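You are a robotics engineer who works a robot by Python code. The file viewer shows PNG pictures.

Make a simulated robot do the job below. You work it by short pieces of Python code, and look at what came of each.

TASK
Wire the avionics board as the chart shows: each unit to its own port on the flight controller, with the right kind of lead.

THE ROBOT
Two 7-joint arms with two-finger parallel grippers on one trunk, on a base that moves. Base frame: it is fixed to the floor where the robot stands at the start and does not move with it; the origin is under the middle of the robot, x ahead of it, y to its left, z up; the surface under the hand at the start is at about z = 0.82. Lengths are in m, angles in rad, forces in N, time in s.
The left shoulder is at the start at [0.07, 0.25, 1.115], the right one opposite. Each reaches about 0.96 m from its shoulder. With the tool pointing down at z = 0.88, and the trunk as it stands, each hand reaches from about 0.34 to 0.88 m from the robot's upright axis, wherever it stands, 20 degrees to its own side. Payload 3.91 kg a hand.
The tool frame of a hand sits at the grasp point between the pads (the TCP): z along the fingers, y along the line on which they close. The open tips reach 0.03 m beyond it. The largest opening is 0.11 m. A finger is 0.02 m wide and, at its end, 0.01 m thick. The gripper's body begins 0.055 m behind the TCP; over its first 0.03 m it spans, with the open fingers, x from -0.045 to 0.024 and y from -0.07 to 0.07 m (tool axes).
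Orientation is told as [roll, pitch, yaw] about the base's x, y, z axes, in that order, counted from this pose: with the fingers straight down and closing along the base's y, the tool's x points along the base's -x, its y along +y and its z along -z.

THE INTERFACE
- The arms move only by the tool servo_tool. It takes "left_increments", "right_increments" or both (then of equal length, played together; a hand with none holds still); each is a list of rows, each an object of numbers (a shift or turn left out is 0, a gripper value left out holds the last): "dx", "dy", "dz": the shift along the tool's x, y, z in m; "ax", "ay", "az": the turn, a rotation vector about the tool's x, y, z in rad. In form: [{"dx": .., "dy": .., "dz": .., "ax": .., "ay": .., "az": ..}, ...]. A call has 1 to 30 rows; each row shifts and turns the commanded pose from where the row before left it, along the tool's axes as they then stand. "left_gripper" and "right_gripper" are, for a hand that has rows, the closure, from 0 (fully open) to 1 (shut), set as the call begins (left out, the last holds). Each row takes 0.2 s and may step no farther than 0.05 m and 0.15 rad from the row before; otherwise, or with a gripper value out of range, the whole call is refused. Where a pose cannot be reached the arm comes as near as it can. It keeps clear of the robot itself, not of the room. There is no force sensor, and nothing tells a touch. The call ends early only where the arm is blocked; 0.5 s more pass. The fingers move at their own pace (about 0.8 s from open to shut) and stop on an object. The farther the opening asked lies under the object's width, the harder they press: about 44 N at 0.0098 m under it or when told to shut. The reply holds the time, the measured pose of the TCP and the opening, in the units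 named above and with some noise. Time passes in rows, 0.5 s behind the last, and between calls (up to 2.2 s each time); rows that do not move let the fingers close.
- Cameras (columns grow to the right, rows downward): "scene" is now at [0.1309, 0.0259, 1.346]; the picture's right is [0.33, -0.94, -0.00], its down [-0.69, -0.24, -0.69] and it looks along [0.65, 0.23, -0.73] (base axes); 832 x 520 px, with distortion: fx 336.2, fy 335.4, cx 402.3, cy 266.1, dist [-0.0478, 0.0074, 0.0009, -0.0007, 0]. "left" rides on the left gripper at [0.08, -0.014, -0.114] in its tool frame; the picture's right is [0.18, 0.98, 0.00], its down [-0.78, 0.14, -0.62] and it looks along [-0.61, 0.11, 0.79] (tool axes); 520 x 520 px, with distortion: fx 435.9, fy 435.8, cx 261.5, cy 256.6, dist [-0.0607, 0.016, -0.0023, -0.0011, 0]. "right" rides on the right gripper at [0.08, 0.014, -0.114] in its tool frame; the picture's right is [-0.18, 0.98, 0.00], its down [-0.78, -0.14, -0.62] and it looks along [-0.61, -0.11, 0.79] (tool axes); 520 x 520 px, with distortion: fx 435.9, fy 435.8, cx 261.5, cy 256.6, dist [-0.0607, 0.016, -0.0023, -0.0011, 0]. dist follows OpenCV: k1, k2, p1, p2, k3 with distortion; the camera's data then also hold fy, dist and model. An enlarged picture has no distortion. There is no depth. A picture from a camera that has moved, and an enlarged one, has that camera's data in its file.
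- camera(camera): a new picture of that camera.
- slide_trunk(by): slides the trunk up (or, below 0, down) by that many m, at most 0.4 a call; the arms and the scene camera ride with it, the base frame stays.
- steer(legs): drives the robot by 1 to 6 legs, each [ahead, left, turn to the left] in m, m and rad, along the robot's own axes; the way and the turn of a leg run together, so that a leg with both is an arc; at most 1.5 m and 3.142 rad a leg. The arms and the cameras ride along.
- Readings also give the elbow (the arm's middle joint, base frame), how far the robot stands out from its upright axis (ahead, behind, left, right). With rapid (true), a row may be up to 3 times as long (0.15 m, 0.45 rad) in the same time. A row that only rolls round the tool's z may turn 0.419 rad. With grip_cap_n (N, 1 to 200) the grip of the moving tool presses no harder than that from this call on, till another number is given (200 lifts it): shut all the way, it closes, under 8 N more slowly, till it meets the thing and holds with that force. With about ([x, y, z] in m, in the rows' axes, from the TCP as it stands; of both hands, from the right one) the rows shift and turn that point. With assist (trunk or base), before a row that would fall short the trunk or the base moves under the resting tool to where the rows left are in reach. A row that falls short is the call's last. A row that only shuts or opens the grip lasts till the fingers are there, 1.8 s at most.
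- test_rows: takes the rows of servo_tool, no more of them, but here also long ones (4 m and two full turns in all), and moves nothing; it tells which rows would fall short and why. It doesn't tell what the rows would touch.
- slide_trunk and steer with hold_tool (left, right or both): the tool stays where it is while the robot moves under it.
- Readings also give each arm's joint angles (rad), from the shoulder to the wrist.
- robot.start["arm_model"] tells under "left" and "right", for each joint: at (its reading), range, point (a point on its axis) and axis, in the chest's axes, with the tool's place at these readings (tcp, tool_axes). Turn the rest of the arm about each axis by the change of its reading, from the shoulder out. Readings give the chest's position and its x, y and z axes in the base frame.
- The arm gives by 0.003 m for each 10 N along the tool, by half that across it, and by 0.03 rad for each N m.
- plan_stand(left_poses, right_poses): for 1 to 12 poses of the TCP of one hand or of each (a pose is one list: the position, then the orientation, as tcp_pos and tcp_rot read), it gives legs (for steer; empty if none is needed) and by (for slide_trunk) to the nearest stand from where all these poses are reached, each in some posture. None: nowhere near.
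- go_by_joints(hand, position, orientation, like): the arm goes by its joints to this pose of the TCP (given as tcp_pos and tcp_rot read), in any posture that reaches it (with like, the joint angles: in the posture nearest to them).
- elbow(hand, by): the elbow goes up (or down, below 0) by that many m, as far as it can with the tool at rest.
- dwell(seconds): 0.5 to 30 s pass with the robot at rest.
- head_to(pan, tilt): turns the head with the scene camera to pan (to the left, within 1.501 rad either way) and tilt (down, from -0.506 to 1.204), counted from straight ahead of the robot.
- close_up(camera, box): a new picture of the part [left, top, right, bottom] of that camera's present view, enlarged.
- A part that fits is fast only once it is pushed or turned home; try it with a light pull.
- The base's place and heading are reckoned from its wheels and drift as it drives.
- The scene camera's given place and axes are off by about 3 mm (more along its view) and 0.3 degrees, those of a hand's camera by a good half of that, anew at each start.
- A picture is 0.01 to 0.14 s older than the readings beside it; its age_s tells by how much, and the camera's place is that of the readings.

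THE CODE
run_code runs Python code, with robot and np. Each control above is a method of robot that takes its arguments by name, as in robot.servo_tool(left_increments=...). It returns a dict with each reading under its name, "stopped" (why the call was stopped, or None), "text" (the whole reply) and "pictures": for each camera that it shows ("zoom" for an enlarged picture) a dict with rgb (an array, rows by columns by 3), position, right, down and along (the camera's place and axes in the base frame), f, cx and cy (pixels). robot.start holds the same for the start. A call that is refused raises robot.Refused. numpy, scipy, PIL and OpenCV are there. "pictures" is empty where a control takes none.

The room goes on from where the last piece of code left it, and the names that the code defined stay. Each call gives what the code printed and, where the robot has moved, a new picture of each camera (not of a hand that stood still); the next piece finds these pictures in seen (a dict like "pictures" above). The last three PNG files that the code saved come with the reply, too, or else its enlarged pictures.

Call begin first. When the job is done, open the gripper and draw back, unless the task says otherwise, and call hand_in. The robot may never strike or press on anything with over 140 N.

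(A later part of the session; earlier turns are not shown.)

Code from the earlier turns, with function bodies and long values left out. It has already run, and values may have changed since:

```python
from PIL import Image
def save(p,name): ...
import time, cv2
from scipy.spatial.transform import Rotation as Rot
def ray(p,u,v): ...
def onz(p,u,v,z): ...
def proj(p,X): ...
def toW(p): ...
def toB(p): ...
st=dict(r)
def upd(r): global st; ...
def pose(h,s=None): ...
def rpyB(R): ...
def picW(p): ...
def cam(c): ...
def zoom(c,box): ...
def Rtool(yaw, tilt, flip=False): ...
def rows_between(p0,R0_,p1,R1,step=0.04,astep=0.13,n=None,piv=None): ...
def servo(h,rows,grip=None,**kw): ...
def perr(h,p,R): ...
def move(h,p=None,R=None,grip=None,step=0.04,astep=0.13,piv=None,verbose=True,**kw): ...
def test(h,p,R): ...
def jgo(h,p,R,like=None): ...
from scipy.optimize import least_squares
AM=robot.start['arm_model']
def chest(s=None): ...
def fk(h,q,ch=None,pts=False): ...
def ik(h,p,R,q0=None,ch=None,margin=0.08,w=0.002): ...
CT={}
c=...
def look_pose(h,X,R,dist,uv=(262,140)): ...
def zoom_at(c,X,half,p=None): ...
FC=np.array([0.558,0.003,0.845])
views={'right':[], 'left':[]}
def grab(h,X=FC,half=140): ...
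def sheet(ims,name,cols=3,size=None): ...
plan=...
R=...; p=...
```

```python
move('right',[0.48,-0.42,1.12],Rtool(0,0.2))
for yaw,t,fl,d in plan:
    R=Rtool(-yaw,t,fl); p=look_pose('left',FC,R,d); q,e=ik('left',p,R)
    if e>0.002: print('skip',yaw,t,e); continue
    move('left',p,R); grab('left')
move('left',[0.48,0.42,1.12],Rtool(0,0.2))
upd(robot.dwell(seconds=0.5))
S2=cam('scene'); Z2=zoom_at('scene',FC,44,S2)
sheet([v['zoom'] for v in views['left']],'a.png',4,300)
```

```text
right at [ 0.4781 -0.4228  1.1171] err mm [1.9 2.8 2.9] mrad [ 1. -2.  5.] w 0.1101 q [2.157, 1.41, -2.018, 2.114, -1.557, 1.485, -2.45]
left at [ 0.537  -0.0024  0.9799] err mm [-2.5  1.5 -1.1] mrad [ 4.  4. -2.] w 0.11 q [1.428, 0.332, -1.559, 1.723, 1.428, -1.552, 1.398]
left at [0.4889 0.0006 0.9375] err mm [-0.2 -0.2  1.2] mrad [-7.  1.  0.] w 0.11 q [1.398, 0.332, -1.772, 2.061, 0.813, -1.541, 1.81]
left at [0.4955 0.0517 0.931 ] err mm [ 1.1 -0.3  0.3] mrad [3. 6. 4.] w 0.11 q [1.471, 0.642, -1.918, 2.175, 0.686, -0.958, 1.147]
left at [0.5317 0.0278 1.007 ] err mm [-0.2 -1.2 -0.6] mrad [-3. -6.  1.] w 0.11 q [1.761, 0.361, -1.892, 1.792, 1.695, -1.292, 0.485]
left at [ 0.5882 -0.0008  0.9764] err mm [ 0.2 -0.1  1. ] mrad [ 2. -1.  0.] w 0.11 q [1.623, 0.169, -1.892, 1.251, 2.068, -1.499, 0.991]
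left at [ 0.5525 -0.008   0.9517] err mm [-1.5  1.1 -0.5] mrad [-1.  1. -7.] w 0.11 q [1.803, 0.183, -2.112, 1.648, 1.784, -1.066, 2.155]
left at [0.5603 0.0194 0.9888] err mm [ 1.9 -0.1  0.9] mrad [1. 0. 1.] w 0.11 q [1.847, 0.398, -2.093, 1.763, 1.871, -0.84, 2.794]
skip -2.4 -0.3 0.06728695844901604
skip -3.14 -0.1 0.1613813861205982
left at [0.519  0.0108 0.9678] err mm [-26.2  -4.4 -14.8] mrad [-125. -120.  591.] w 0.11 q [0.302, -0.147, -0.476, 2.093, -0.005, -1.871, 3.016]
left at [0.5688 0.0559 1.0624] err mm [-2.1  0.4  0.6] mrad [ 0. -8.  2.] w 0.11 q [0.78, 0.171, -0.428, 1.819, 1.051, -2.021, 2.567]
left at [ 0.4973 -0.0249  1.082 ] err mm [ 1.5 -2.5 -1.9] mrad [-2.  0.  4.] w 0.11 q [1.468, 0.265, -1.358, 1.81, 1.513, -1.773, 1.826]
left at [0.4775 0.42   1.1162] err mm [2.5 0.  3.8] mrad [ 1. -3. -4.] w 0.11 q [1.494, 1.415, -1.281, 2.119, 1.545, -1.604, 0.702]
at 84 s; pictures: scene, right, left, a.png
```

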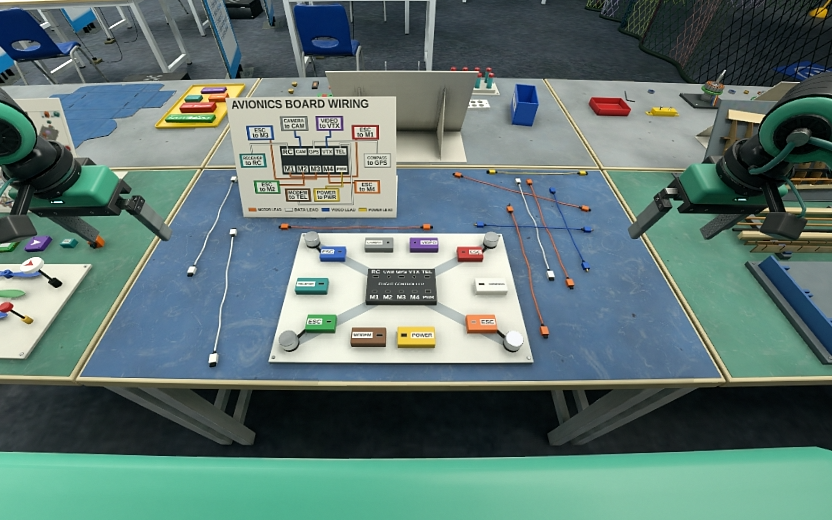

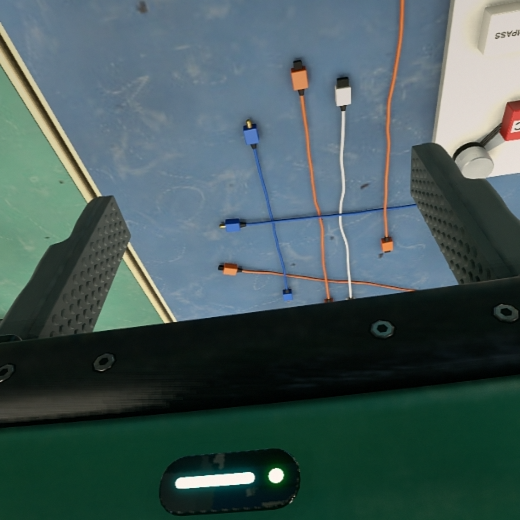

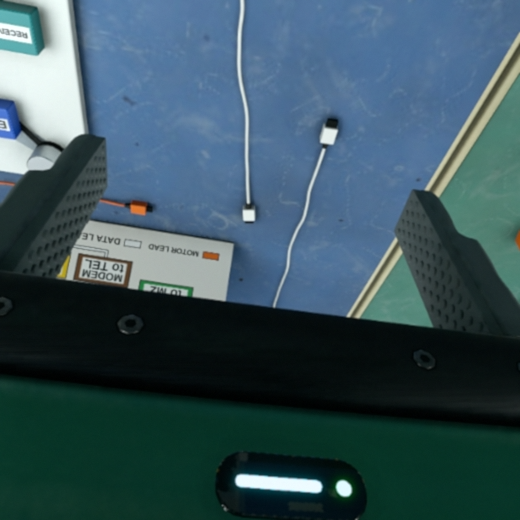

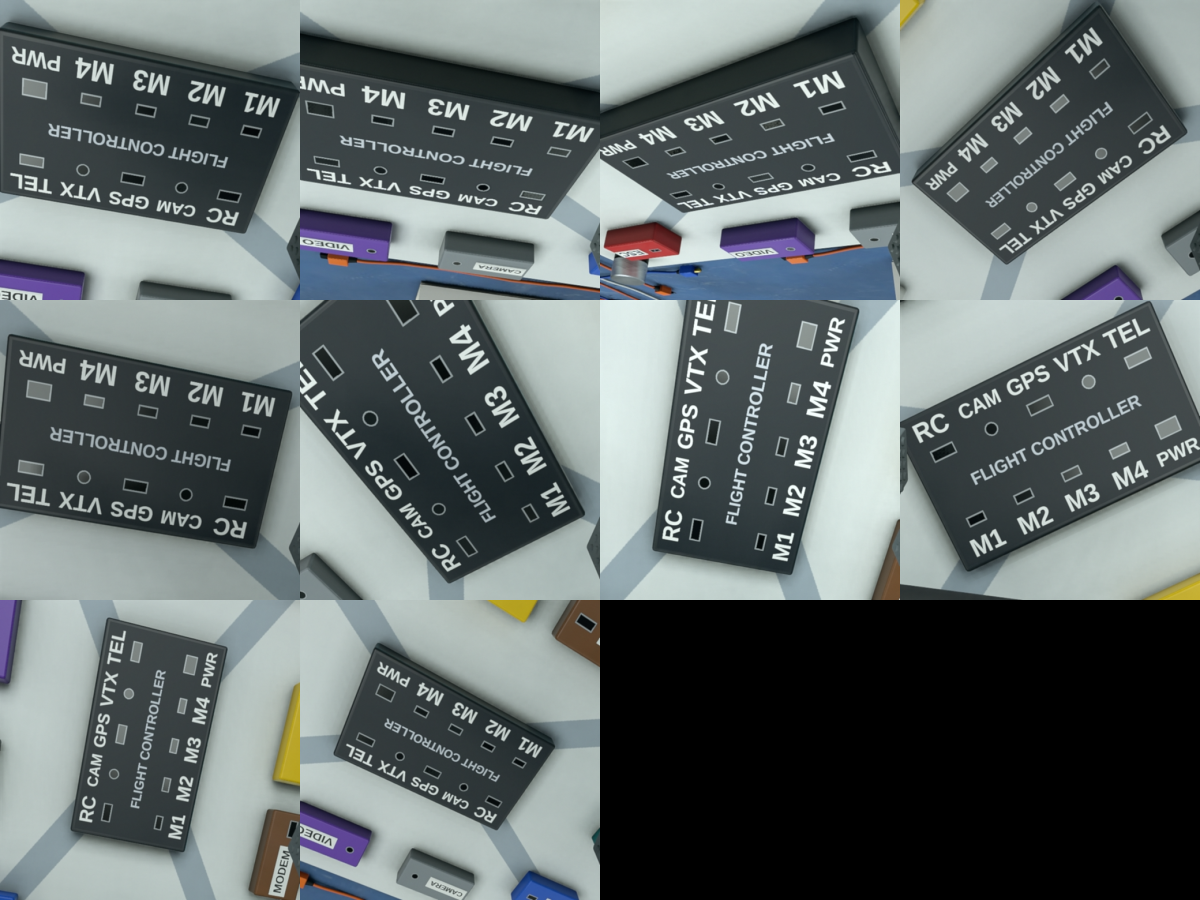

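```python
def ortho(p,c,half,res=1e-4,ex=(0,-1,0),ey=(-1,0,0)):
    # image: columns along ex, rows along ey, centred on c
    nx=int(round(2*half[0]/res)); ny=int(round(2*half[1]/res))
    a=(np.arange(nx)-(nx-1)/2)*res; b=(np.arange(ny)-(ny-1)/2)*res
    X=np.array(c)[None,None]+a[None,:,None]*np.array(ex)[None,None]+b[:,None,None]*np.array(ey)[None,None]
    uv=projf(p,X.reshape(-1,3)).reshape(ny,nx,2).astype(np.float32)
    return cv2.remap(p['rgb'],uv[...,0],uv[...,1],cv2.INTER_CUBIC)
def projf(p,X):
    X=np.atleast_2d(X)-np.array(p['position'])
    z=X@p['along']; x=X@p['right']/z; y=X@p['down']/z
    if p.get('dist') is not None:
        k1,k2,p1,p2,k3=p['dist']; r2=x*x+y*y; f=1+k1*r2+k2*r2*r2+k3*r2**3
        x,y=x*f+2*p1*x*y+p2*(r2+2*x*x), y*f+p1*(r2+2*y*y)+2*p2*x*y
    return np.stack([p['cx']+p['f']*x,p['cy']+p.get('fy',p['f'])*y],1)
proj=projf
def gray(i): return cv2.cvtColor(i,cv2.COLOR_RGB2GRAY).astype(np.float32)
def match(img,tpl):
    m=cv2.matchTemplate(img,tpl,cv2.TM_CCOEFF_NORMED); _,s,_,(x,y)=cv2.minMaxLoc(m)
    dx=dy=0
    if 0<x<m.shape[1]-1: dx=0.5*(m[y,x-1]-m[y,x+1])/(m[y,x-1]-2*m[y,x]+m[y,x+1])
    if 0<y<m.shape[0]-1: dy=0.5*(m[y-1,x]-m[y+1,x])/(m[y-1,x]-2*m[y,x]+m[y+1,x])
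    return x+dx-(m.shape[1]-1)/2,y+dy-(m.shape[0]-1)/2,s
ref=views['right'][9]['zoom']
o=ortho(ref,FC,(0.085,0.055),2e-4)
o2=ortho(views['right'][1]['zoom'],FC,(0.085,0.055),2e-4)
o3=ortho(views['left'][1]['zoom'],FC,(0.085,0.055),2e-4)
o4=ortho(Z2,FC,(0.085,0.055),2e-4)
sheet([o,o2,o3,o4],'a.png',2)
```

```text
at 84 s; pictures: a.png
```

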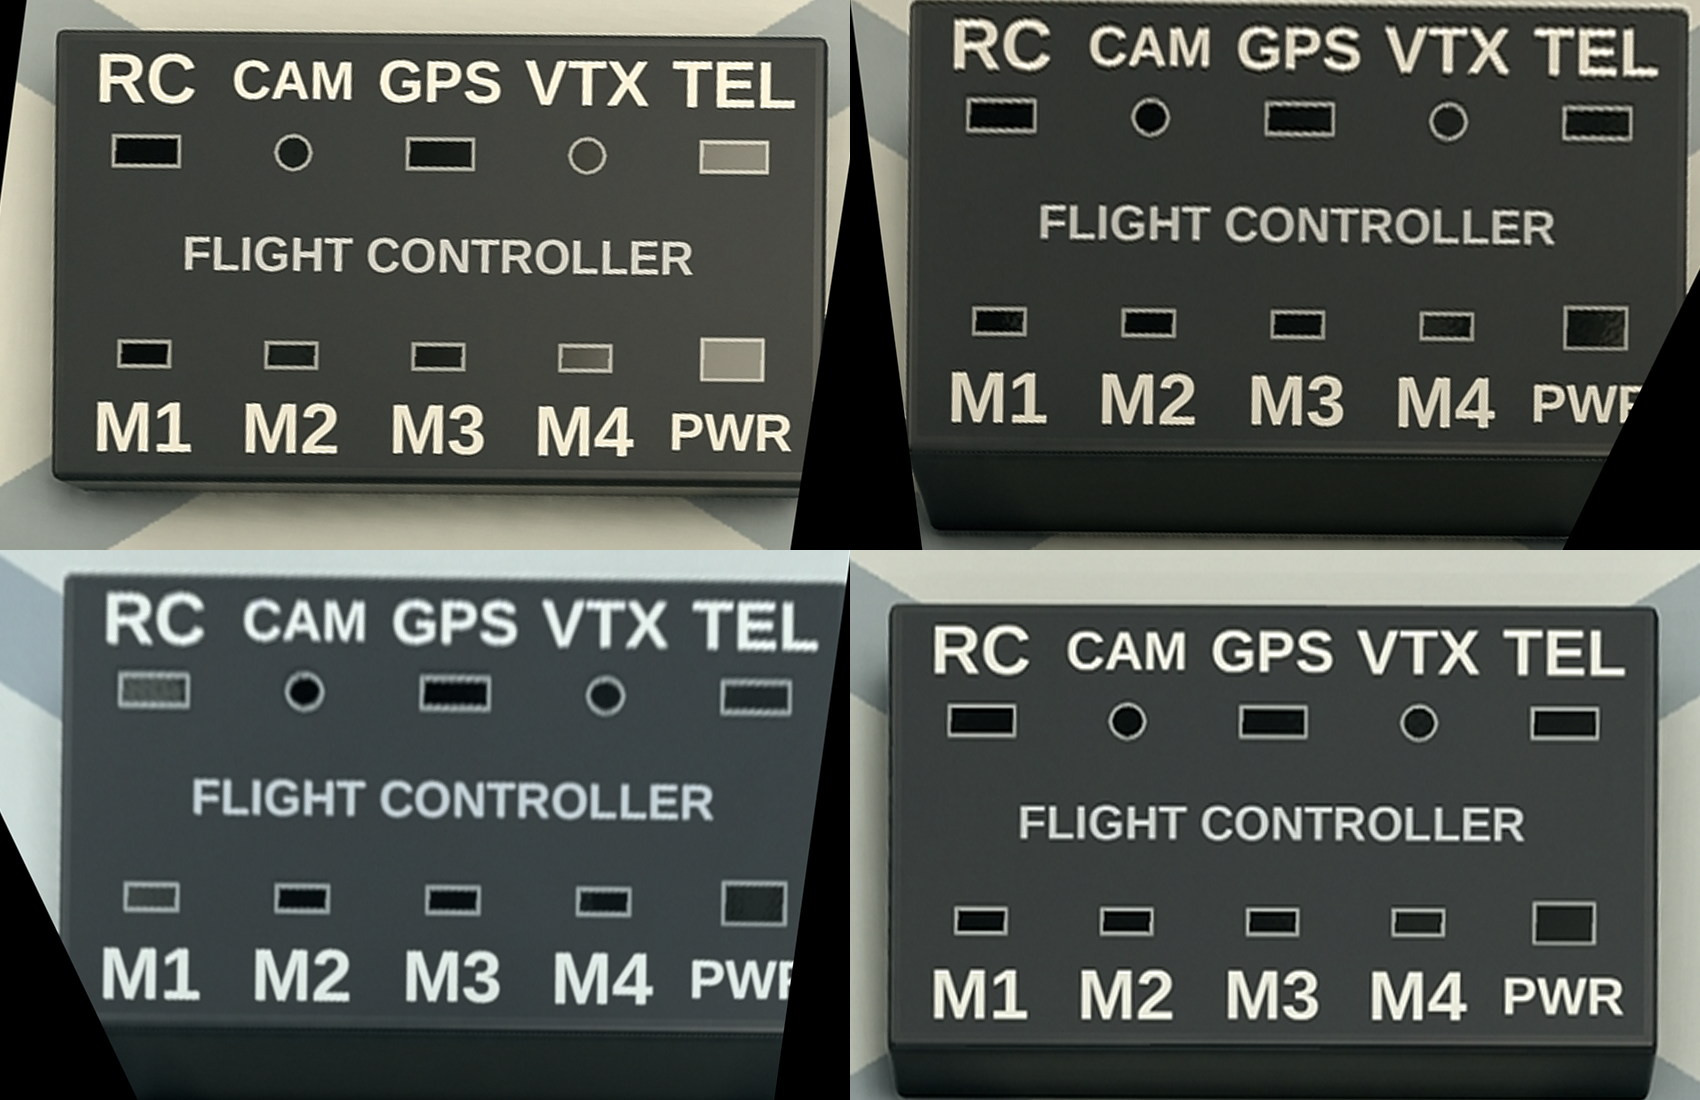

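```python
def px2w(c,u,v,half=(0.085,0.055),res=2e-4):
    return np.array(c)+np.array([-(v-(2*half[1]/res-1)/2)*res,-(u-(2*half[0]/res-1)/2)*res,0])
lab=[(146,80),(293,80),(440,82),(587,84),(734,86),(143,427),(290,429),(437,430),(585,432),(730,433),(268,255),(440,256),(610,257)]
P0=np.array([px2w(FC,*l) for l in lab])
def corr(p,d):
    q=dict(p); C=np.stack([p['right'],p['down'],p['along']],1)
    q['position']=p['position']+C@d[:3]; C=C@Rot.from_rotvec(d[3:6]).as_matrix()
    q['right'],q['down'],q['along']=C.T; return q
allv=[('right',v['zoom']) for v in views['right']]+[('left',v['zoom']) for v in views['left']]+[('scene',Z2)]
D={k:np.zeros(6) for k in ('right','left','scene')}
P=P0.copy(); refuv=projf(ref,P0)
for it in range(3):
    obs=[]
    rc=corr(ref,D['right'])
    Pr=np.array([onz(rc,*uv,P[0,2]) for uv in refuv])
    tp=[gray(ortho(rc,x,(0.011,0.007),1.5e-4)) for x in Pr]
    for k,(h,z) in enumerate(allv):
        zc=corr(z,D[h]); m=0.010 if it==0 else 0.002
        for j,x in enumerate(Pr):
            uv=projf(zc,x+np.array([[a,b,0] for a in(-.008,.008) for b in(-.012,.012)])); Hh,Ww=z['rgb'].shape[:2]
            if uv.min()<0 or uv[:,0].max()>Ww or uv[:,1].max()>Hh: continue
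            dx,dy,s=match(gray(ortho(zc,x,(0.011+m,0.007+m),1.5e-4)),tp[j])
            if s>0.8: obs.append((k,j,projf(zc,x+np.array([-dy,-dx,0])*1.5e-4)[0]))
    def res(x):
        Dd={'right':x[:6],'left':x[6:12],'scene':x[12:18]}; Pp=np.c_[x[19:].reshape(-1,2),np.full(len(P),x[18])]
        cs=[corr(z,Dd[h]) for h,z in allv]; out=[]
        for k,j,uv in obs:
            c=cs[k]; out.append((projf(c,Pp[j])[0]-uv)*np.linalg.norm(Pp[j]-c['position'])/c['f']*1e3)
        return np.r_[np.ravel(out),x[:3]*30,x[6:9]*30,x[12:15]*30,x[3:6]*15,x[9:12]*15,x[15:18]*15]
    s=least_squares(res,np.r_[D['right'],D['left'],D['scene'],P[0,2],Pr[:,:2].ravel()],loss='soft_l1',f_scale=0.3,x_scale=1e-3)
    x=s.x; D={'right':x[:6],'left':x[6:12],'scene':x[12:18]}; P=np.c_[x[19:].reshape(-1,2),np.full(len(P),x[18])]
    e=s.fun[:2*len(obs)].reshape(-1,2); print(len(obs),'rms mm',e.std(),'z',x[18]); print({k:v*1e3 for k,v in D.items()})
for k in range(len(allv)):
    m=[i for i,o_ in enumerate(obs) if o_[0]==k]; print(k,allv[k][0],len(m),e[m].mean(0),e[m].std(0))
```

```text
288 rms mm 0.5701365092618795 z 0.8507192517052002
{'right': array([-1.2901,  0.7986, -1.7543,  3.1593,  2.1197,  7.8876]), 'left': array([ 1.5138,  3.7642,  3.9291,  7.1985, -4.5114,  5.0069]), 'scene': array([ 0.5831, -0.5638,  2.8073,  5.4089,  6.0159,  9.0168])}
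286 rms mm 0.5628515357154813 z 0.8507501083349834
{'right': array([-1.2781,  0.8508, -1.8902,  3.1855,  2.2911,  7.1047]), 'left': array([ 1.5158,  3.8985,  3.7125,  7.3762, -4.2731,  4.3132]), 'scene': array([ 0.6428, -0.7285,  2.5629,  5.2416,  5.8995,  8.3486])}
286 rms mm 0.5635300317935585 z 0.8507503838921125
{'right': array([-1.2808,  0.8551, -1.9012,  3.1897,  2.2937,  7.1289]), 'left': array([ 1.5289,  3.9083,  3.6986,  7.3977, -4.3232,  4.3265]), 'scene': array([ 0.6508, -0.7086,  2.5396,  5.2698,  5.8879,  8.37  ])}
0 right 13 [-0.289  -0.5218] [0.1081 0.0738]
1 right 12 [-0.2976  0.3052] [0.1404 0.2225]
2 right 12 [ 0.1116 -0.844 ] [0.2017 0.178 ]
3 right 13 [-0.1085  0.1375] [0.0291 0.063 ]
4 right 13 [ 0.5168 -0.0423] [0.0168 0.0751]
5 right 11 [-0.2978 -0.6546] [0.1402 0.0322]
6 right 13 [0.0758 1.4924] [0.0306 0.0739]
7 right 13 [0.142  0.8488] [0.0747 0.0344]
8 right 13 [-0.4164 -0.0585] [0.1587 0.1658]
9 right 13 [1.3202 0.2112] [0.0569 0.1133]
10 right 13 [0.2504 0.0233] [0.0928 0.0858]
11 right 13 [-0.1641 -0.3136] [0.1104 0.1132]
12 left 13 [ 0.7258 -0.0484] [0.0842 0.0381]
13 left 11 [0.5715 0.1507] [0.1857 0.1955]
14 left 10 [-0.0721  0.6942] [0.0938 0.2229]
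15 left 13 [ 0.7935 -0.1608] [0.0539 0.0664]
16 left 13 [-0.1625 -0.3889] [0.0721 0.1001]
17 left 11 [-0.0515  0.2421] [0.0577 0.1473]
18 left 12 [-0.4786  0.5725] [0.0744 0.0622]
19 left 12 [-0.6849 -0.7642] [0.1037 0.1551]
20 left 13 [ 0.1096 -0.9915] [0.0535 0.0693]
21 left 13 [-0.2061  1.3994] [0.0726 0.0603]
22 scene 13 [ 0. -0.] [0.0214 0.0174]
at 84 s; pictures: none, as the robot has not moved
```

```python
QS=[[1.44,0.325,-1.566,1.733,-1.705,1.552,-1.733],[1.415,0.319,-1.777,2.068,-2.32,1.543,-1.312],[1.499,0.646,-1.925,2.185,-2.428,0.953,-2.002],[1.758,0.36,-1.892,1.791,-1.449,1.283,-2.662],[1.644,0.159,-1.904,1.253,-1.049,1.503,-2.147],[1.817,0.18,-2.119,1.665,-1.356,1.049,-0.974],[1.852,0.379,-2.105,1.751,-1.257,0.831,-0.347],[1.986,0.281,-2.236,1.88,-1.555,0.737,0.806],[1.939,0.155,-2.234,1.695,-1.335,0.934,1.367],[1.878,0.07,-2.276,2.121,-2.33,1.243,2.334],[1.864,0.595,-1.969,1.822,-1.138,0.845,-0.515],[1.941,0.227,-1.894,1.806,-1.267,1.267,-1.372],
[1.428,0.332,-1.559,1.723,1.428,-1.552,1.398],[1.398,0.332,-1.772,2.061,0.813,-1.541,1.81],[1.471,0.642,-1.918,2.175,0.686,-0.958,1.147],[1.761,0.361,-1.892,1.792,1.695,-1.292,0.485],[1.623,0.169,-1.892,1.251,2.068,-1.499,0.991],[1.803,0.183,-2.112,1.648,1.784,-1.066,2.155],[1.847,0.398,-2.093,1.763,1.871,-0.84,2.794],[0.302,-0.147,-0.476,2.093,-0.005,-1.871,3.016],[0.78,0.171,-0.428,1.819,1.051,-2.021,2.567],[1.468,0.265,-1.358,1.81,1.513,-1.773,1.826]]
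# per-view free pose
for k,(h,z) in enumerate(allv[:-1]):
    ob=[(j,uv) for kk,j,uv in obs if kk==k]; J=[j for j,_ in ob]; UV=np.array([u for _,u in ob])
    f=lambda d:(projf(corr(z,d),P[J])-UV).ravel()
    s=least_squares(f,np.zeros(6),x_scale=1e-3,loss='soft_l1',f_scale=0.3)
    print(k,h,np.round(s.x*1e3,1),'rms px',round(s.fun.std(),2))
def axes(h,q,ch=None):
    m=AM[h]; R=np.eye(3); t=np.zeros(3); Pp=[];A=[]
    for i in range(7):
        pt=np.array(m['point'][i]); a=np.array(m['axis'][i])/np.linalg.norm(m['axis'][i]); Pp.append(R@pt+t); A.append(R@a)
        Ri=Rot.from_rotvec(a*(q[i]-m['at'][i])).as_matrix(); t=R@(pt-Ri@pt)+t; R=R@Ri
    c,C=ch or chest(); return np.array(Pp)@C.T+c, np.array(A)@C.T
AX=[axes(allv[k][0],QS[k]) for k in range(22)]
def jcorr(p,ax,dq):
    Pp,A=ax; w=dq@A; v=(np.cross(A,p['position']-Pp)*dq[:,None]).sum(0); q=dict(p); q['position']=p['position']+v; Rr=Rot.from_rotvec(w).as_matrix()
    for k in ('right','down','along'): q[k]=Rr@p[k]
    return q
obk=[([j for kk,j,uv in obs if kk==k],np.array([uv for kk,j,uv in obs if kk==k])) for k in range(22)]
def res2(x):
    Dd={'right':x[:6],'left':x[6:12]}; dq={'right':x[12:19],'left':x[19:26]}; Pp=np.c_[x[27:].reshape(-1,2),np.full(len(P),x[26])]; out=[]
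    for k in range(22):
        h,z=allv[k]; c=jcorr(corr(z,Dd[h]),AX[k],dq[h]); J,UV=obk[k]
        out.append((projf(c,Pp[J])-UV)*np.linalg.norm(FC-c['position'])/c['f']*1e3)
    return np.r_[np.concatenate(out).ravel(),x[:3]*200,x[6:9]*200,x[3:6]*100,x[9:12]*100,x[12:26]*60]
s=least_squares(res2,np.r_[np.zeros(26),P[0,2],P[:,:2].ravel()],x_scale=1e-3,loss='soft_l1',f_scale=0.3)
print(np.round(s.x[:27]*1e3,1)); e=s.fun[:-26].reshape(-1,2); print(e.std())
i=0
for k in range(22):
    n=len(obk[k][0]); print(k,np.round(e[i:i+n].mean(0),2),end='; '); i+=n
```

```text
0 right [-0.   0.2 -1.2  3.3 -3.   5.2] rms px 0.05
1 right [ 0.6  0.4 -2.6 -0.2 -4.8  1.1] rms px 0.05
2 right [ 0.8 -0.9 -2.5 -1.1 -4.9  3.6] rms px 0.04
3 right [-0.3 -0.2 -2.2 -0.7 -1.1  5. ] rms px 0.06
4 right [ 0.6  1.  -1.5  4.  -2.6  5.6] rms px 0.1
5 right [ 1.  -0.1 -1.8  2.  -7.8  4.7] rms px 0.07
6 right [ 1.1  1.1 -2.5 -1.5 -5.4  3.9] rms px 0.12
7 right [ 0.3  1.4 -2.   2.1 -2.3  4.7] rms px 0.12
8 right [ 0.   0.8 -2.7  2.1 -3.2  2.3] rms px 0.11
9 right [ 1.2 -0.4 -2.2 -2.4 -1.7  4.6] rms px 0.05
10 right [-0.5  1.5 -1.2  5.2  1.3  4.9] rms px 0.08
11 right [ 1.5  1.3 -2.6  4.6 -4.8  3.3] rms px 0.04
12 left [ 1.1  2.6  3.7  3.  -0.5  5.9] rms px 0.12
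13 left [ 2.   1.1  4.4 -3.3 -3.5  1.4] rms px 0.04
14 left [ 2.4  2.2  3.9 -1.6 -7.1 -0.4] rms px 0.12
15 left [ 3.1  3.5  3.9  6.8 -6.6  2.2] rms px 0.1
16 left [-0.3  1.3  3.5 -1.   1.8  6.2] rms px 0.12
17 left [ 0.7  1.1  3.2 -5.5 -1.2  6.1] rms px 0.07
18 left [ 2.   1.9  3.2 -1.8 -7.7  3.6] rms px 0.1
19 left [-0.5 -0.6  3.3 -7.2  0.7  5.5] rms px 0.08
20 left [-0.6 -0.1  2.7 -1.6  1.9  5.6] rms px 0.08
21 left [-0.4  2.5  3.3  0.2 -0.2  6.2] rms px 0.09
[ -1.2   1.   -3.    2.    4.4  -0.5   1.1   1.4   3.3   0.3  -1.3  -1.6  -2.7   1.2  -2.1  -1.3   2.7  -2.    0.9  -1.3  -0.9  -0.8  -0.4  -0.9   0.3  -3.
 848.5]
0.43235541919842696
0 [-0.17  0.01]; 1 [0.24 0.91]; 2 [ 0.08 -0.17]; 3 [-0.5   0.14]; 4 [ 0.33 -0.16]; 5 [-0.21 -1.1 ]; 6 [-0.01  1.15]; 7 [-0.03  0.44]; 8 [-0.56 -0.39]; 9 [ 0.24 -0.01]; 10 [ 0.37 -0.04]; 11 [-0.04 -0.26]; 12 [ 0.47 -0.11]; 13 [ 0.51 -0.35]; 14 [-0.12  0.39]; 15 [ 0.24 -0.03]; 16 [-0.78 -0.02]; 17 [-0.05 -0.1 ]; 18 [0.02 0.37]; 19 [-0.36  0.19]; 20 [ 0.19 -0.95]; 21 [-0.37  0.28];
at 84 s; pictures: none, as the robot has not moved
```

```python
print(P)
D={'right':np.array([0.5,0.5,-2.1,1.4,-3.4,4.1])*1e-3,'left':np.array([0.9,1.5,3.5,-1.2,-2.3,4.3])*1e-3,'scene':D['scene']}
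def cam(c): return corr(picW(robot.camera(camera=c)['pictures'][c]),D[c])
def zoom(c,box): return corr(picW(robot.close_up(camera=c,box=[int(round(b)) for b in box])['pictures']['zoom']),D[c])
def grid(img,c,half,res,stepm=0.05):
    img=img.copy(); H,Wd=img.shape[:2]
    for y in np.arange(np.ceil((c[1]-half[0])/stepm),np.floor((c[1]+half[0])/stepm)+1)*stepm:
        u=int(round((c[1]-y)/res+(Wd-1)/2)); cv2.line(img,(u,0),(u,8),(255,255,0),1); cv2.putText(img,'%.2f'%y,(u-16,22),0,0.4,(255,255,0),1)
        for x in np.arange(np.ceil((c[0]-half[1])/stepm),np.floor((c[0]+half[1])/stepm)+1)*stepm:
            v=int(round((c[0]-x)/res+(H-1)/2)); cv2.drawMarker(img,(u,v),(255,0,255),cv2.MARKER_CROSS,5,1); cv2.putText(img,'%.2f'%x,(0,v+4),0,0.4,(255,255,0),1)
    return img
def zoom_pts(c,pts,p=None,pad=4):
    p=p or cam(c); uv=projf(p,np.array(pts)); H,Wd=p['rgb'].shape[:2]
    lo=np.maximum(uv.min(0)-pad,0); hi=np.minimum(uv.max(0)+pad,[Wd,H]); return zoom(c,[lo[0],lo[1],hi[0],hi[1]])
def topmap(c,half,res=1e-3,name=None,stepm=0.05,camn='scene'):
    pts=[np.array(c)+[a*half[1],b*half[0],0] for a in(-1,1) for b in(-1,1)]
    z=zoom_pts(camn,pts); im=grid(ortho(z,c,half,res),c,half,res,stepm)
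    if name: Image.fromarray(im).save(name)
    return im
topmap([0.70,-0.38,0.832],(0.28,0.34),7e-4,'a.png')
topmap([0.68,0.27,0.832],(0.37,0.35),7e-4,'b.png')
topmap([0.56,0.0,0.85],(0.28,0.19),5e-4,'c.png');
```

```text
[[ 0.5949  0.0562  0.8508]
 [ 0.5947  0.0273  0.8508]
 [ 0.5942 -0.0017  0.8508]
 [ 0.5936 -0.0306  0.8508]
 [ 0.5931 -0.0595  0.8508]
 [ 0.5266  0.0572  0.8508]
 [ 0.5261  0.0282  0.8508]
 [ 0.5257 -0.0008  0.8508]
 [ 0.5252 -0.0299  0.8508]
 [ 0.5249 -0.0585  0.8508]
 [ 0.5603  0.0324  0.8508]
 [ 0.5599 -0.0015  0.8508]
 [ 0.5596 -0.035   0.8508]]
at 84 s; pictures: a.png, b.png, c.png
```

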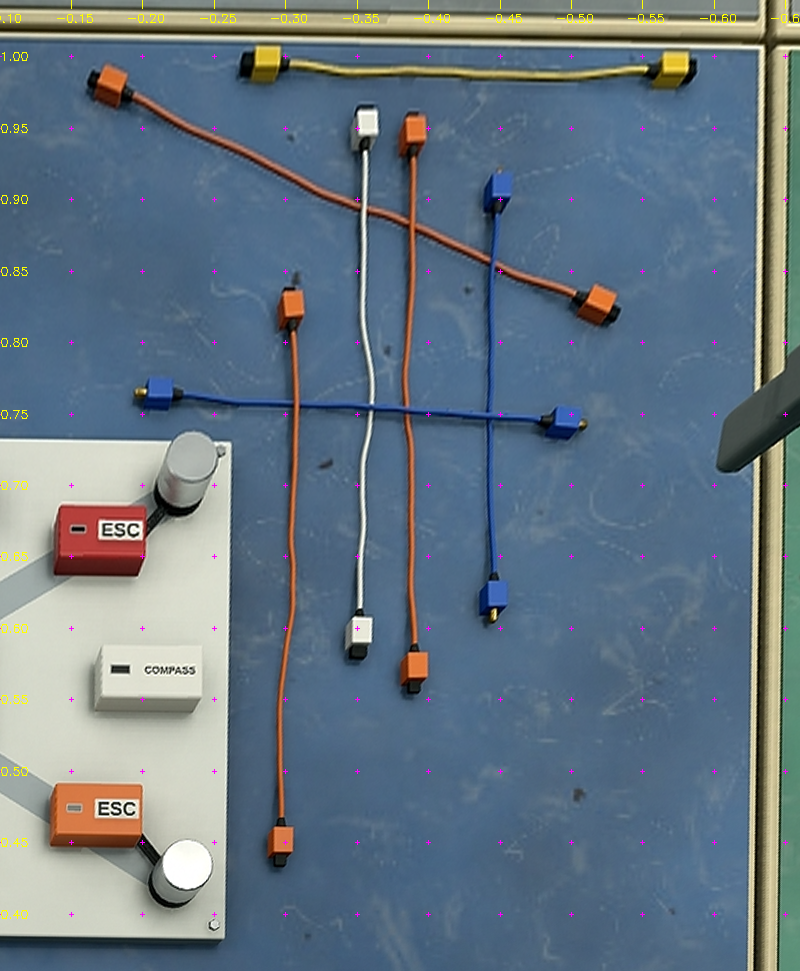

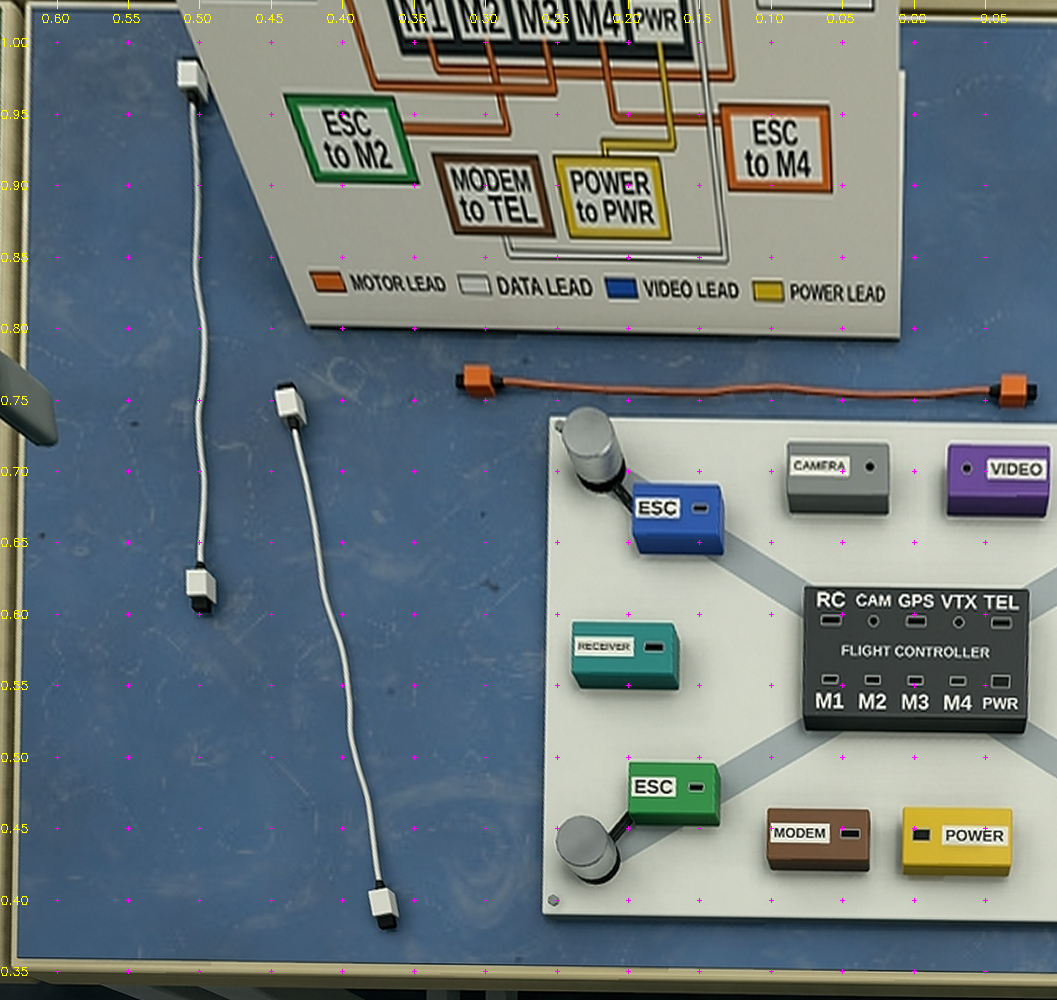

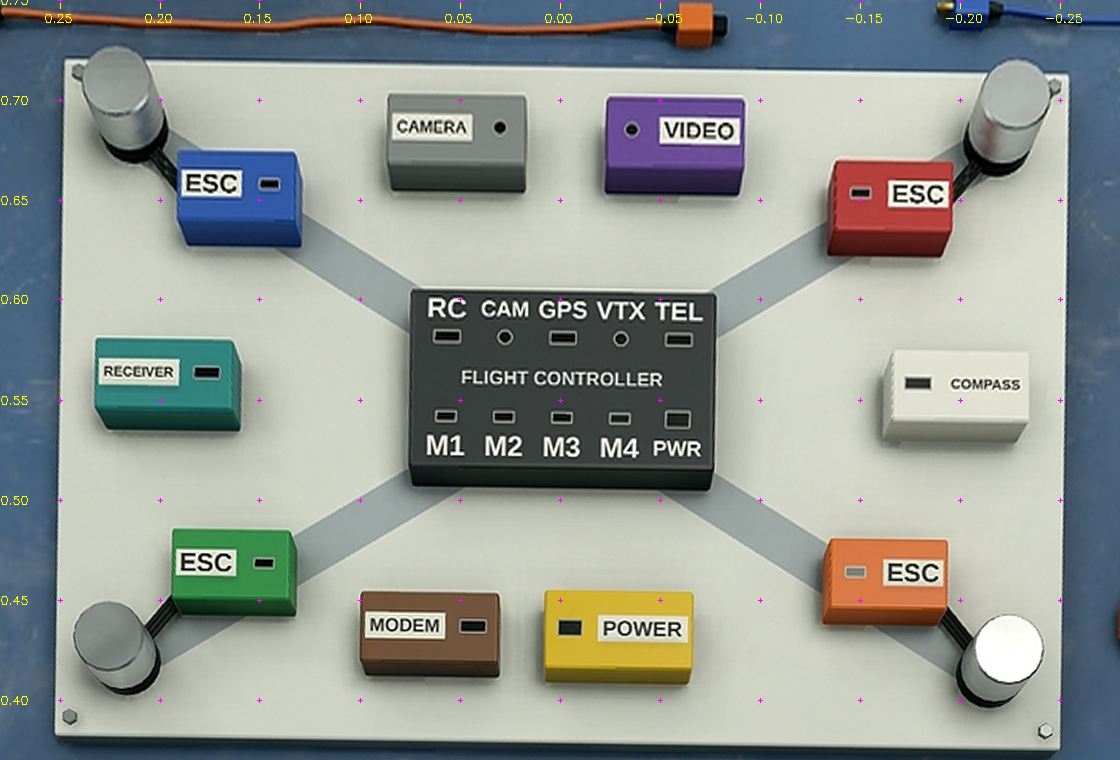

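```python
def smove(h,p=None,R=None,grip=None,step=0.04,astep=0.13,piv=None,verbose=True,force=False,**kw):
    p0,Q=pose(h); p=p0 if p is None else np.array(p,float); R=Q if R is None else R
    rows=rows_between(p0,Q,p,R,0.1,0.3,piv=piv)
    t=robot.test_rows(**{h+'_increments':rows})['text']
    if 'every row is in reach' not in t and not force: raise RuntimeError(t)
    return move(h,p,R,grip,step,astep,piv,verbose,**kw)
X=np.array([0.595,-0.395,0.828])
R=Rtool(0,-0.37); smove('right',look_pose('right',X,R,0.20),R); upd(robot.dwell(seconds=0.5))
pts={'w':[0.592,-0.351,0.828],'o':[0.570,-0.390,0.828],'b':[0.619,-0.446,0.828]}
A1={k:zoom_at('right',v,50) for k,v in pts.items()}
R=Rtool(0,0.75); p=look_pose('right',X,R,0.20); print(p); smove('right',p,R); upd(robot.dwell(seconds=0.5))
A2={k:zoom_at('right',v,50) for k,v in pts.items()}
sheet([ortho(A1[k],np.array(v)+[0,0,0.004],(0.024,0.024),1e-4) for k,v in pts.items()],'a.png')
sheet([A2[k]['rgb'][::-1,::-1] for k in pts],'b.png')
```

```text
right at [ 0.6231 -0.3943  0.8961] err mm [-1.3 -2.3 -2. ] mrad [-3.  6. -3.] w 0.1101 q [1.593, 0.754, -2.066, 1.21, -1.23, 1.466, -2.78]
[ 0.5472 -0.3966  0.881 ]
right at [ 0.5461 -0.396   0.8826] err mm [ 1.1 -0.6 -1.6] mrad [ 2. -5.  2.] w 0.1101 q [1.492, 1.283, -2.105, 2.056, -2.794, 0.735, -1.686]
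at 90 s; pictures: scene, right, a.png, b.png
```

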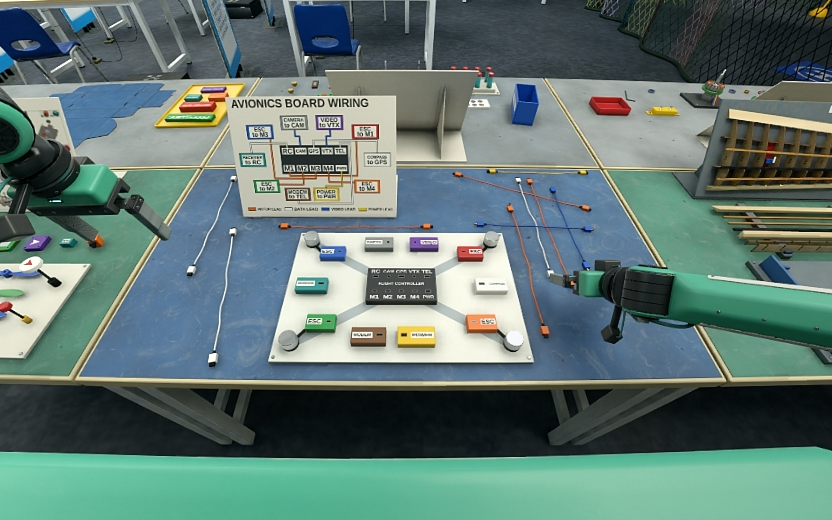

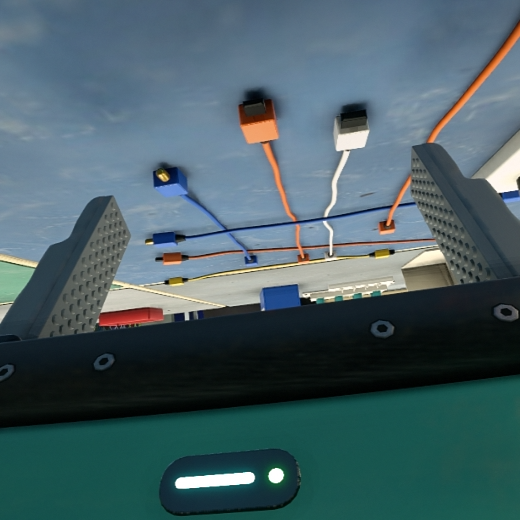

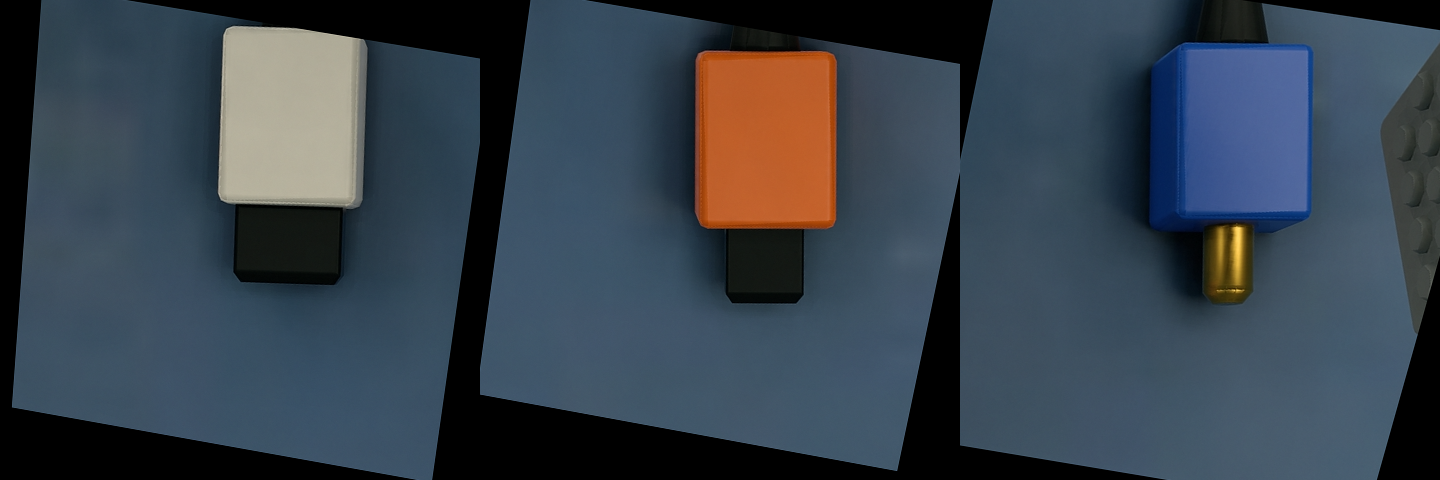

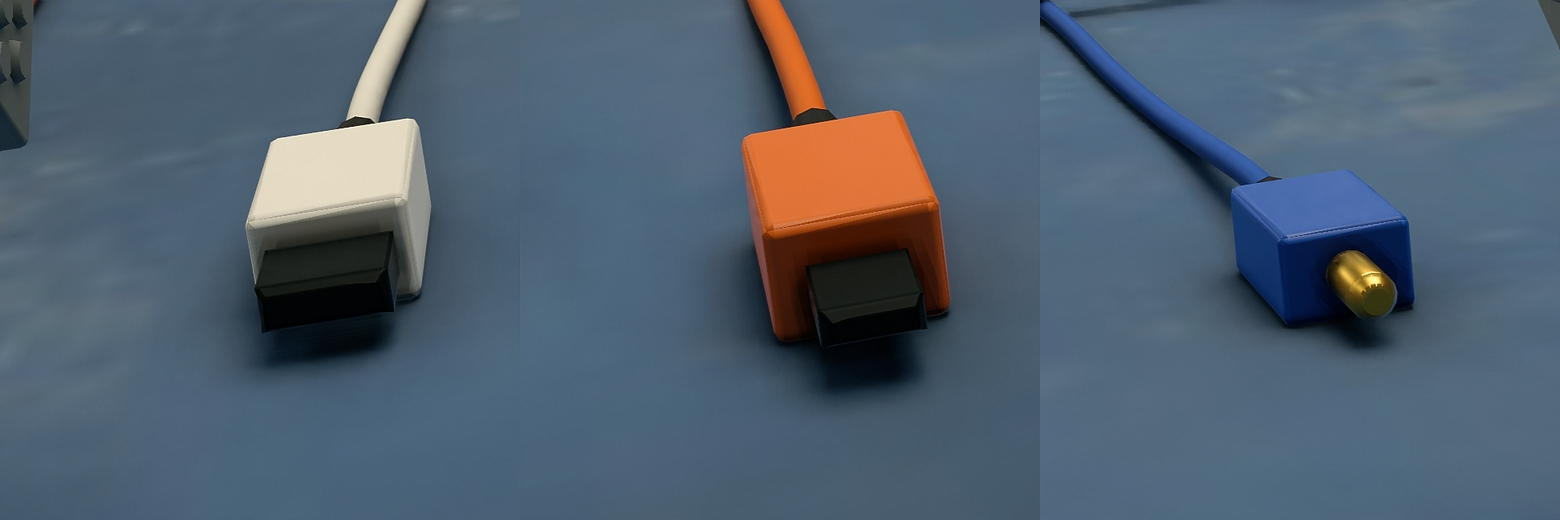

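```python
from scipy.ndimage import map_coordinates, gaussian_filter
# plug frame: origin at centre of the body's front face; columns: a (tongue), w (wide), t (thin)
DIM={'o':dict(L=.018,W=.014,T=.010,tl=.008,tw=.008,tt=.004),'w':dict(L=.018,W=.014,T=.010,tl=.008,tw=.011,tt=.0045),
     'b':dict(L=.018,W=.013,T=.010,tl=.008,tw=.005,tt=.005),'y':dict(L=.018,W=.016,T=.012,tl=.008,tw=.010,tt=.0065)}
RR=0.0007; CH=0.0007
def box_hit(o,X,lo,hi):
    d=X-o; d=np.where(abs(d)<1e-12,1e-12,d); t1=(lo-o)/d; t2=(hi-o)/d
    tn=np.minimum(t1,t2).max(1); tf=np.maximum(t1,t2).min(1); return (tn<tf)&(tn<1)&(tf>0)
def box_edges(lo,hi,r,o,n=9,skip=None,crease=True):
    out=[]; lo=np.array(lo); hi=np.array(hi)
    for ax in range(3):
        b,c=(ax+1)%3,(ax+2)%3
        for sb in(-1,1):
            for sc in(-1,1):
                if skip is not None and ((b==0 and sb==skip) or (c==0 and sc==skip)): continue
                fb=hi[b] if sb>0 else lo[b]; fc=hi[c] if sc>0 else lo[c]
                vb=(o[b]-fb)*sb>0; vc=(o[c]-fc)*sc>0
                if not(vb or vc): continue
                if vb and vc and not crease: continue
                s=np.linspace(lo[ax]+0.0011,hi[ax]-0.0011,n)
                X=np.zeros((n,3)); X[:,ax]=s; X[:,b]=fb-sb*r; X[:,c]=fc-sc*r; e=np.eye(3)[ax]
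                m=np.zeros(3); m[b]=sb; m[c]=sc; m/=2**.5
                if vb and vc: N=np.tile(m,(n,1))
                else:
                    N=np.cross(e,X-o); N/=np.linalg.norm(N,axis=1)[:,None]; N*=np.sign(N@m)[:,None]
                for i in range(n): out.append((X[i]+r*N[i],e,0.25 if(vb and vc) else 1.0))
    return out
def plug_edges(k,o,dm=None,tongue=True,crease=False):
    d=dm or DIM[k]; lo=np.array([-d['L'],-d['W']/2,-d['T']/2]); hi=np.array([0,d['W']/2,d['T']/2])
    E=box_edges(lo,hi,RR,o,crease=crease); nb=len(E)
    tlo=np.array([0,-d['tw']/2,-d['tt']/2]); thi=np.array([d['tl'],d['tw']/2,d['tt']/2])
    if tongue:
        if k=='b':
            u=np.array([0,o[1],o[2]]); u/=np.linalg.norm(u); v=np.cross([1,0,0],u); r=d['tw']/2
            for s in(-1,1):
                for a in np.linspace(0.001,d['tl']-0.0015,7): E.append((np.array([a,0,0])+s*r*v,np.array([1.,0,0]),1.0))
            sg=-1 if o[0]>d['tl'] else 1
            for an in np.linspace(-0.6,0.6,5):
                n_=sg*u*np.cos(an)+v*np.sin(an); el=abs(o[0]-d['tl'])/np.linalg.norm(o[1:])
                E.append((np.array([d['tl'] if el<1 else d['tl']-0.001,0,0])+n_*(r-0.0008 if el<1 else r),np.cross([1,0,0],n_),0.5))
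        else: E+=box_edges(tlo,thi,0.0003,o,n=7,skip=-1,crease=False)
    X=np.array([e[0] for e in E]); T=np.array([e[1] for e in E]); w=np.array([e[2] for e in E])
    hid=np.zeros(len(E),bool)
    hid[:nb]=box_hit(o,X[:nb],tlo-3e-4,thi+3e-4)|box_hit(o,X[:nb],np.array([-d['L']-0.009,-.0035,-.0035]),np.array([-d['L'],.0035,.0035]))
    if nb<len(E): hid[nb:]=box_hit(o,X[nb:],lo,hi)
    w=np.where(hid,0,w); return X,T,w
def prep(p):
    if 'lab' not in p: p['lab']=gaussian_filter(cv2.cvtColor(p['rgb'],cv2.COLOR_RGB2LAB).astype(np.float32),(0.8,0.8,0))
    return p['lab']
def edge_search(p,uv,nr,rng):
    L=prep(p); s=np.arange(-rng-1,rng+1.01,0.5); tg=np.c_[-nr[:,1],nr[:,0]]; pr=0
    for off in(-2,-1,0,1,2):
        Q=uv[:,None]+nr[:,None]*s[None,:,None]+tg[:,None]*off
        pr=pr+np.stack([map_coordinates(L[...,c],[Q[...,1],Q[...,0]],order=1,mode='nearest') for c in range(3)],-1)/5
    g=np.linalg.norm((pr[:,2:]-pr[:,:-2])*[1,1.5,1.5],axis=-1); ss=s[1:-1]
    gw=np.sqrt(g)*np.exp(-0.5*(ss/(rng*0.8))**2); i=np.clip(gw.argmax(1),1,len(ss)-2); j=np.arange(len(i))
    for _ in range(4): i=np.clip(i+(g[j,i+1]>g[j,i])-(g[j,i-1]>g[j,i])*1*(g[j,i+1]<=g[j,i]),1,len(ss)-2)
    a,b,c=g[j,i-1],g[j,i],g[j,i+1]; d=np.clip(0.5*(a-c)/np.minimum(a-2*b+c,-1e-6),-1,1)
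    H,Wd=L.shape[:2]; ok=(uv[:,0]>3)&(uv[:,0]<Wd-4)&(uv[:,1]>3)&(uv[:,1]<H-4)
    return ss[i]+0.5*d,b*ok
def fit_plug(k,pics,p,R,free=(0,1,2,3,4,5),ranges=(2.0,1.2,0.7,0.4,0.3),occ=None,dims=(),prior=None,verbose=True):
    # free: world shifts 0..2, turns about the plug's own a,w,t 3..5
    p=np.array(p,float); R=R.copy(); dm=dict(DIM[k]); free=list(free); pi,Ri=p.copy(),R.copy()
    def app(x):
        y=np.zeros(6); y[free]=x[:len(free)]; d=dict(dm)
        for i,n in enumerate(dims): d[n]+=x[len(free)+i]
        if k=='b': d['tt']=d['tw']
        return p+y[:3],R@Rot.from_rotvec(y[3:]*100).as_matrix(),d
    for rg in ranges:
        ob=[]
        for ip,c in enumerate(pics):
            o=R.T@(c['position']-p); X,T,w=plug_edges(k,o,dm); Xw=p+X@R.T
            if occ is not None: w=w*~occ(c,Xw)
            uv=projf(c,Xw); t=projf(c,Xw+1e-4*T@R.T)-uv; tn=np.linalg.norm(t,axis=1); t/=tn[:,None]; nr=np.c_[-t[:,1],t[:,0]]
            sc=c['f']/((p-c['position'])@c['along'])*1e-3
            s,g=edge_search(c,uv,nr,max(2,rg*sc)); w=w*np.clip((g-1)/6,0,1)*(tn>0.25*sc*0.1)
            ob.append((c,o,uv+nr*s[:,None],nr,w,sc,len(X)))
        def f(x):
            pp,RR_,d=app(x); out=[]
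            for c,o,uv,nr,w,sc,n in ob:
                X=plug_edges(k,o,d)[0] if dims else Xc[id(c)]
                if len(X)!=n: X=Xc[id(c)]
                out.append(((projf(c,pp+X@RR_.T)-uv)*nr).sum(1)/sc*w)
            if prior is not None: out.append(prior(pp,RR_))
            out.append(x*1e3*0.02)
            return np.concatenate(out)
        Xc={id(c):plug_edges(k,o,dm)[0] for c,o,*_ in ob}
        s=least_squares(f,np.zeros(len(free)+len(dims)),x_scale=1e-3,diff_step=None,loss='cauchy',f_scale=max(0.08,rg/4),max_nfev=25)
        p,R,dm=app(s.x)
    n=sum(o[-1] for o in ob); w=np.concatenate([o[4] for o in ob]); e=abs(s.fun[:n][w>0.3]/w[w>0.3])
    if verbose: print('fit',k,'n',len(e),'median mm %.3f'%np.median(e),'inl %.2f'%(e<0.2).mean(),{n:round(dm[n]*1e3,2) for n in dims})
    return p,R,dm
def draw_plug(c,k,p,R,dm=None,img=None,col=(0,255,0),occ=None):
    img=c['rgb'].copy() if img is None else img
    X,T,w=plug_edges(k,R.T@(c['position']-p),dm,crease=True); Xw=p+X@R.T
    if occ is not None: w=w*~occ(c,Xw)
    for (u,v),ww in zip(projf(c,Xw),w):
        if ww>0: cv2.circle(img,(int(round(u*8)),int(round(v*8))),10,col if ww>0.3 else (255,0,255),-1,cv2.LINE_AA,3)
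    return img
def Rz(a): return Rot.from_euler('z',a).as_matrix()
ims=[]
for k,p0 in {'w':[0.5955,-0.3565,0.826],'o':[0.571,-0.3945,0.826],'b':[0.621,-0.448,0.826]}.items():
    p,R,dm=fit_plug(k,[A1[k]],p0,Rz(np.pi),free=(0,1,5)); ims.append(draw_plug(A1[k],k,p,R,dm)); print(p)
    p,R,dm=fit_plug(k,[A2[k]],p,R,free=(0,1,2,5),ranges=(3,2,1.2,.7,.4)); ims.append(draw_plug(A2[k],k,p,R,dm)); print(p)
sheet(ims[::2]+ims[1::2],'a.png')
```

```text
fit w n 42 median mm 0.046 inl 1.00 {}
[ 0.5956 -0.3555  0.826 ]
fit w n 70 median mm 0.050 inl 0.86 {}
[ 0.5984 -0.3557  0.8238]
fit o n 52 median mm 0.069 inl 0.94 {}
[ 0.571  -0.3948  0.826 ]
fit o n 67 median mm 0.026 inl 0.96 {}
[ 0.5714 -0.3959  0.8244]
fit b n 55 median mm 0.096 inl 0.73 {}
[ 0.6212 -0.4499  0.826 ]
fit b n 65 median mm 0.078 inl 0.86 {}
[ 0.6163 -0.4507  0.8264]
at 90 s; pictures: a.png
```

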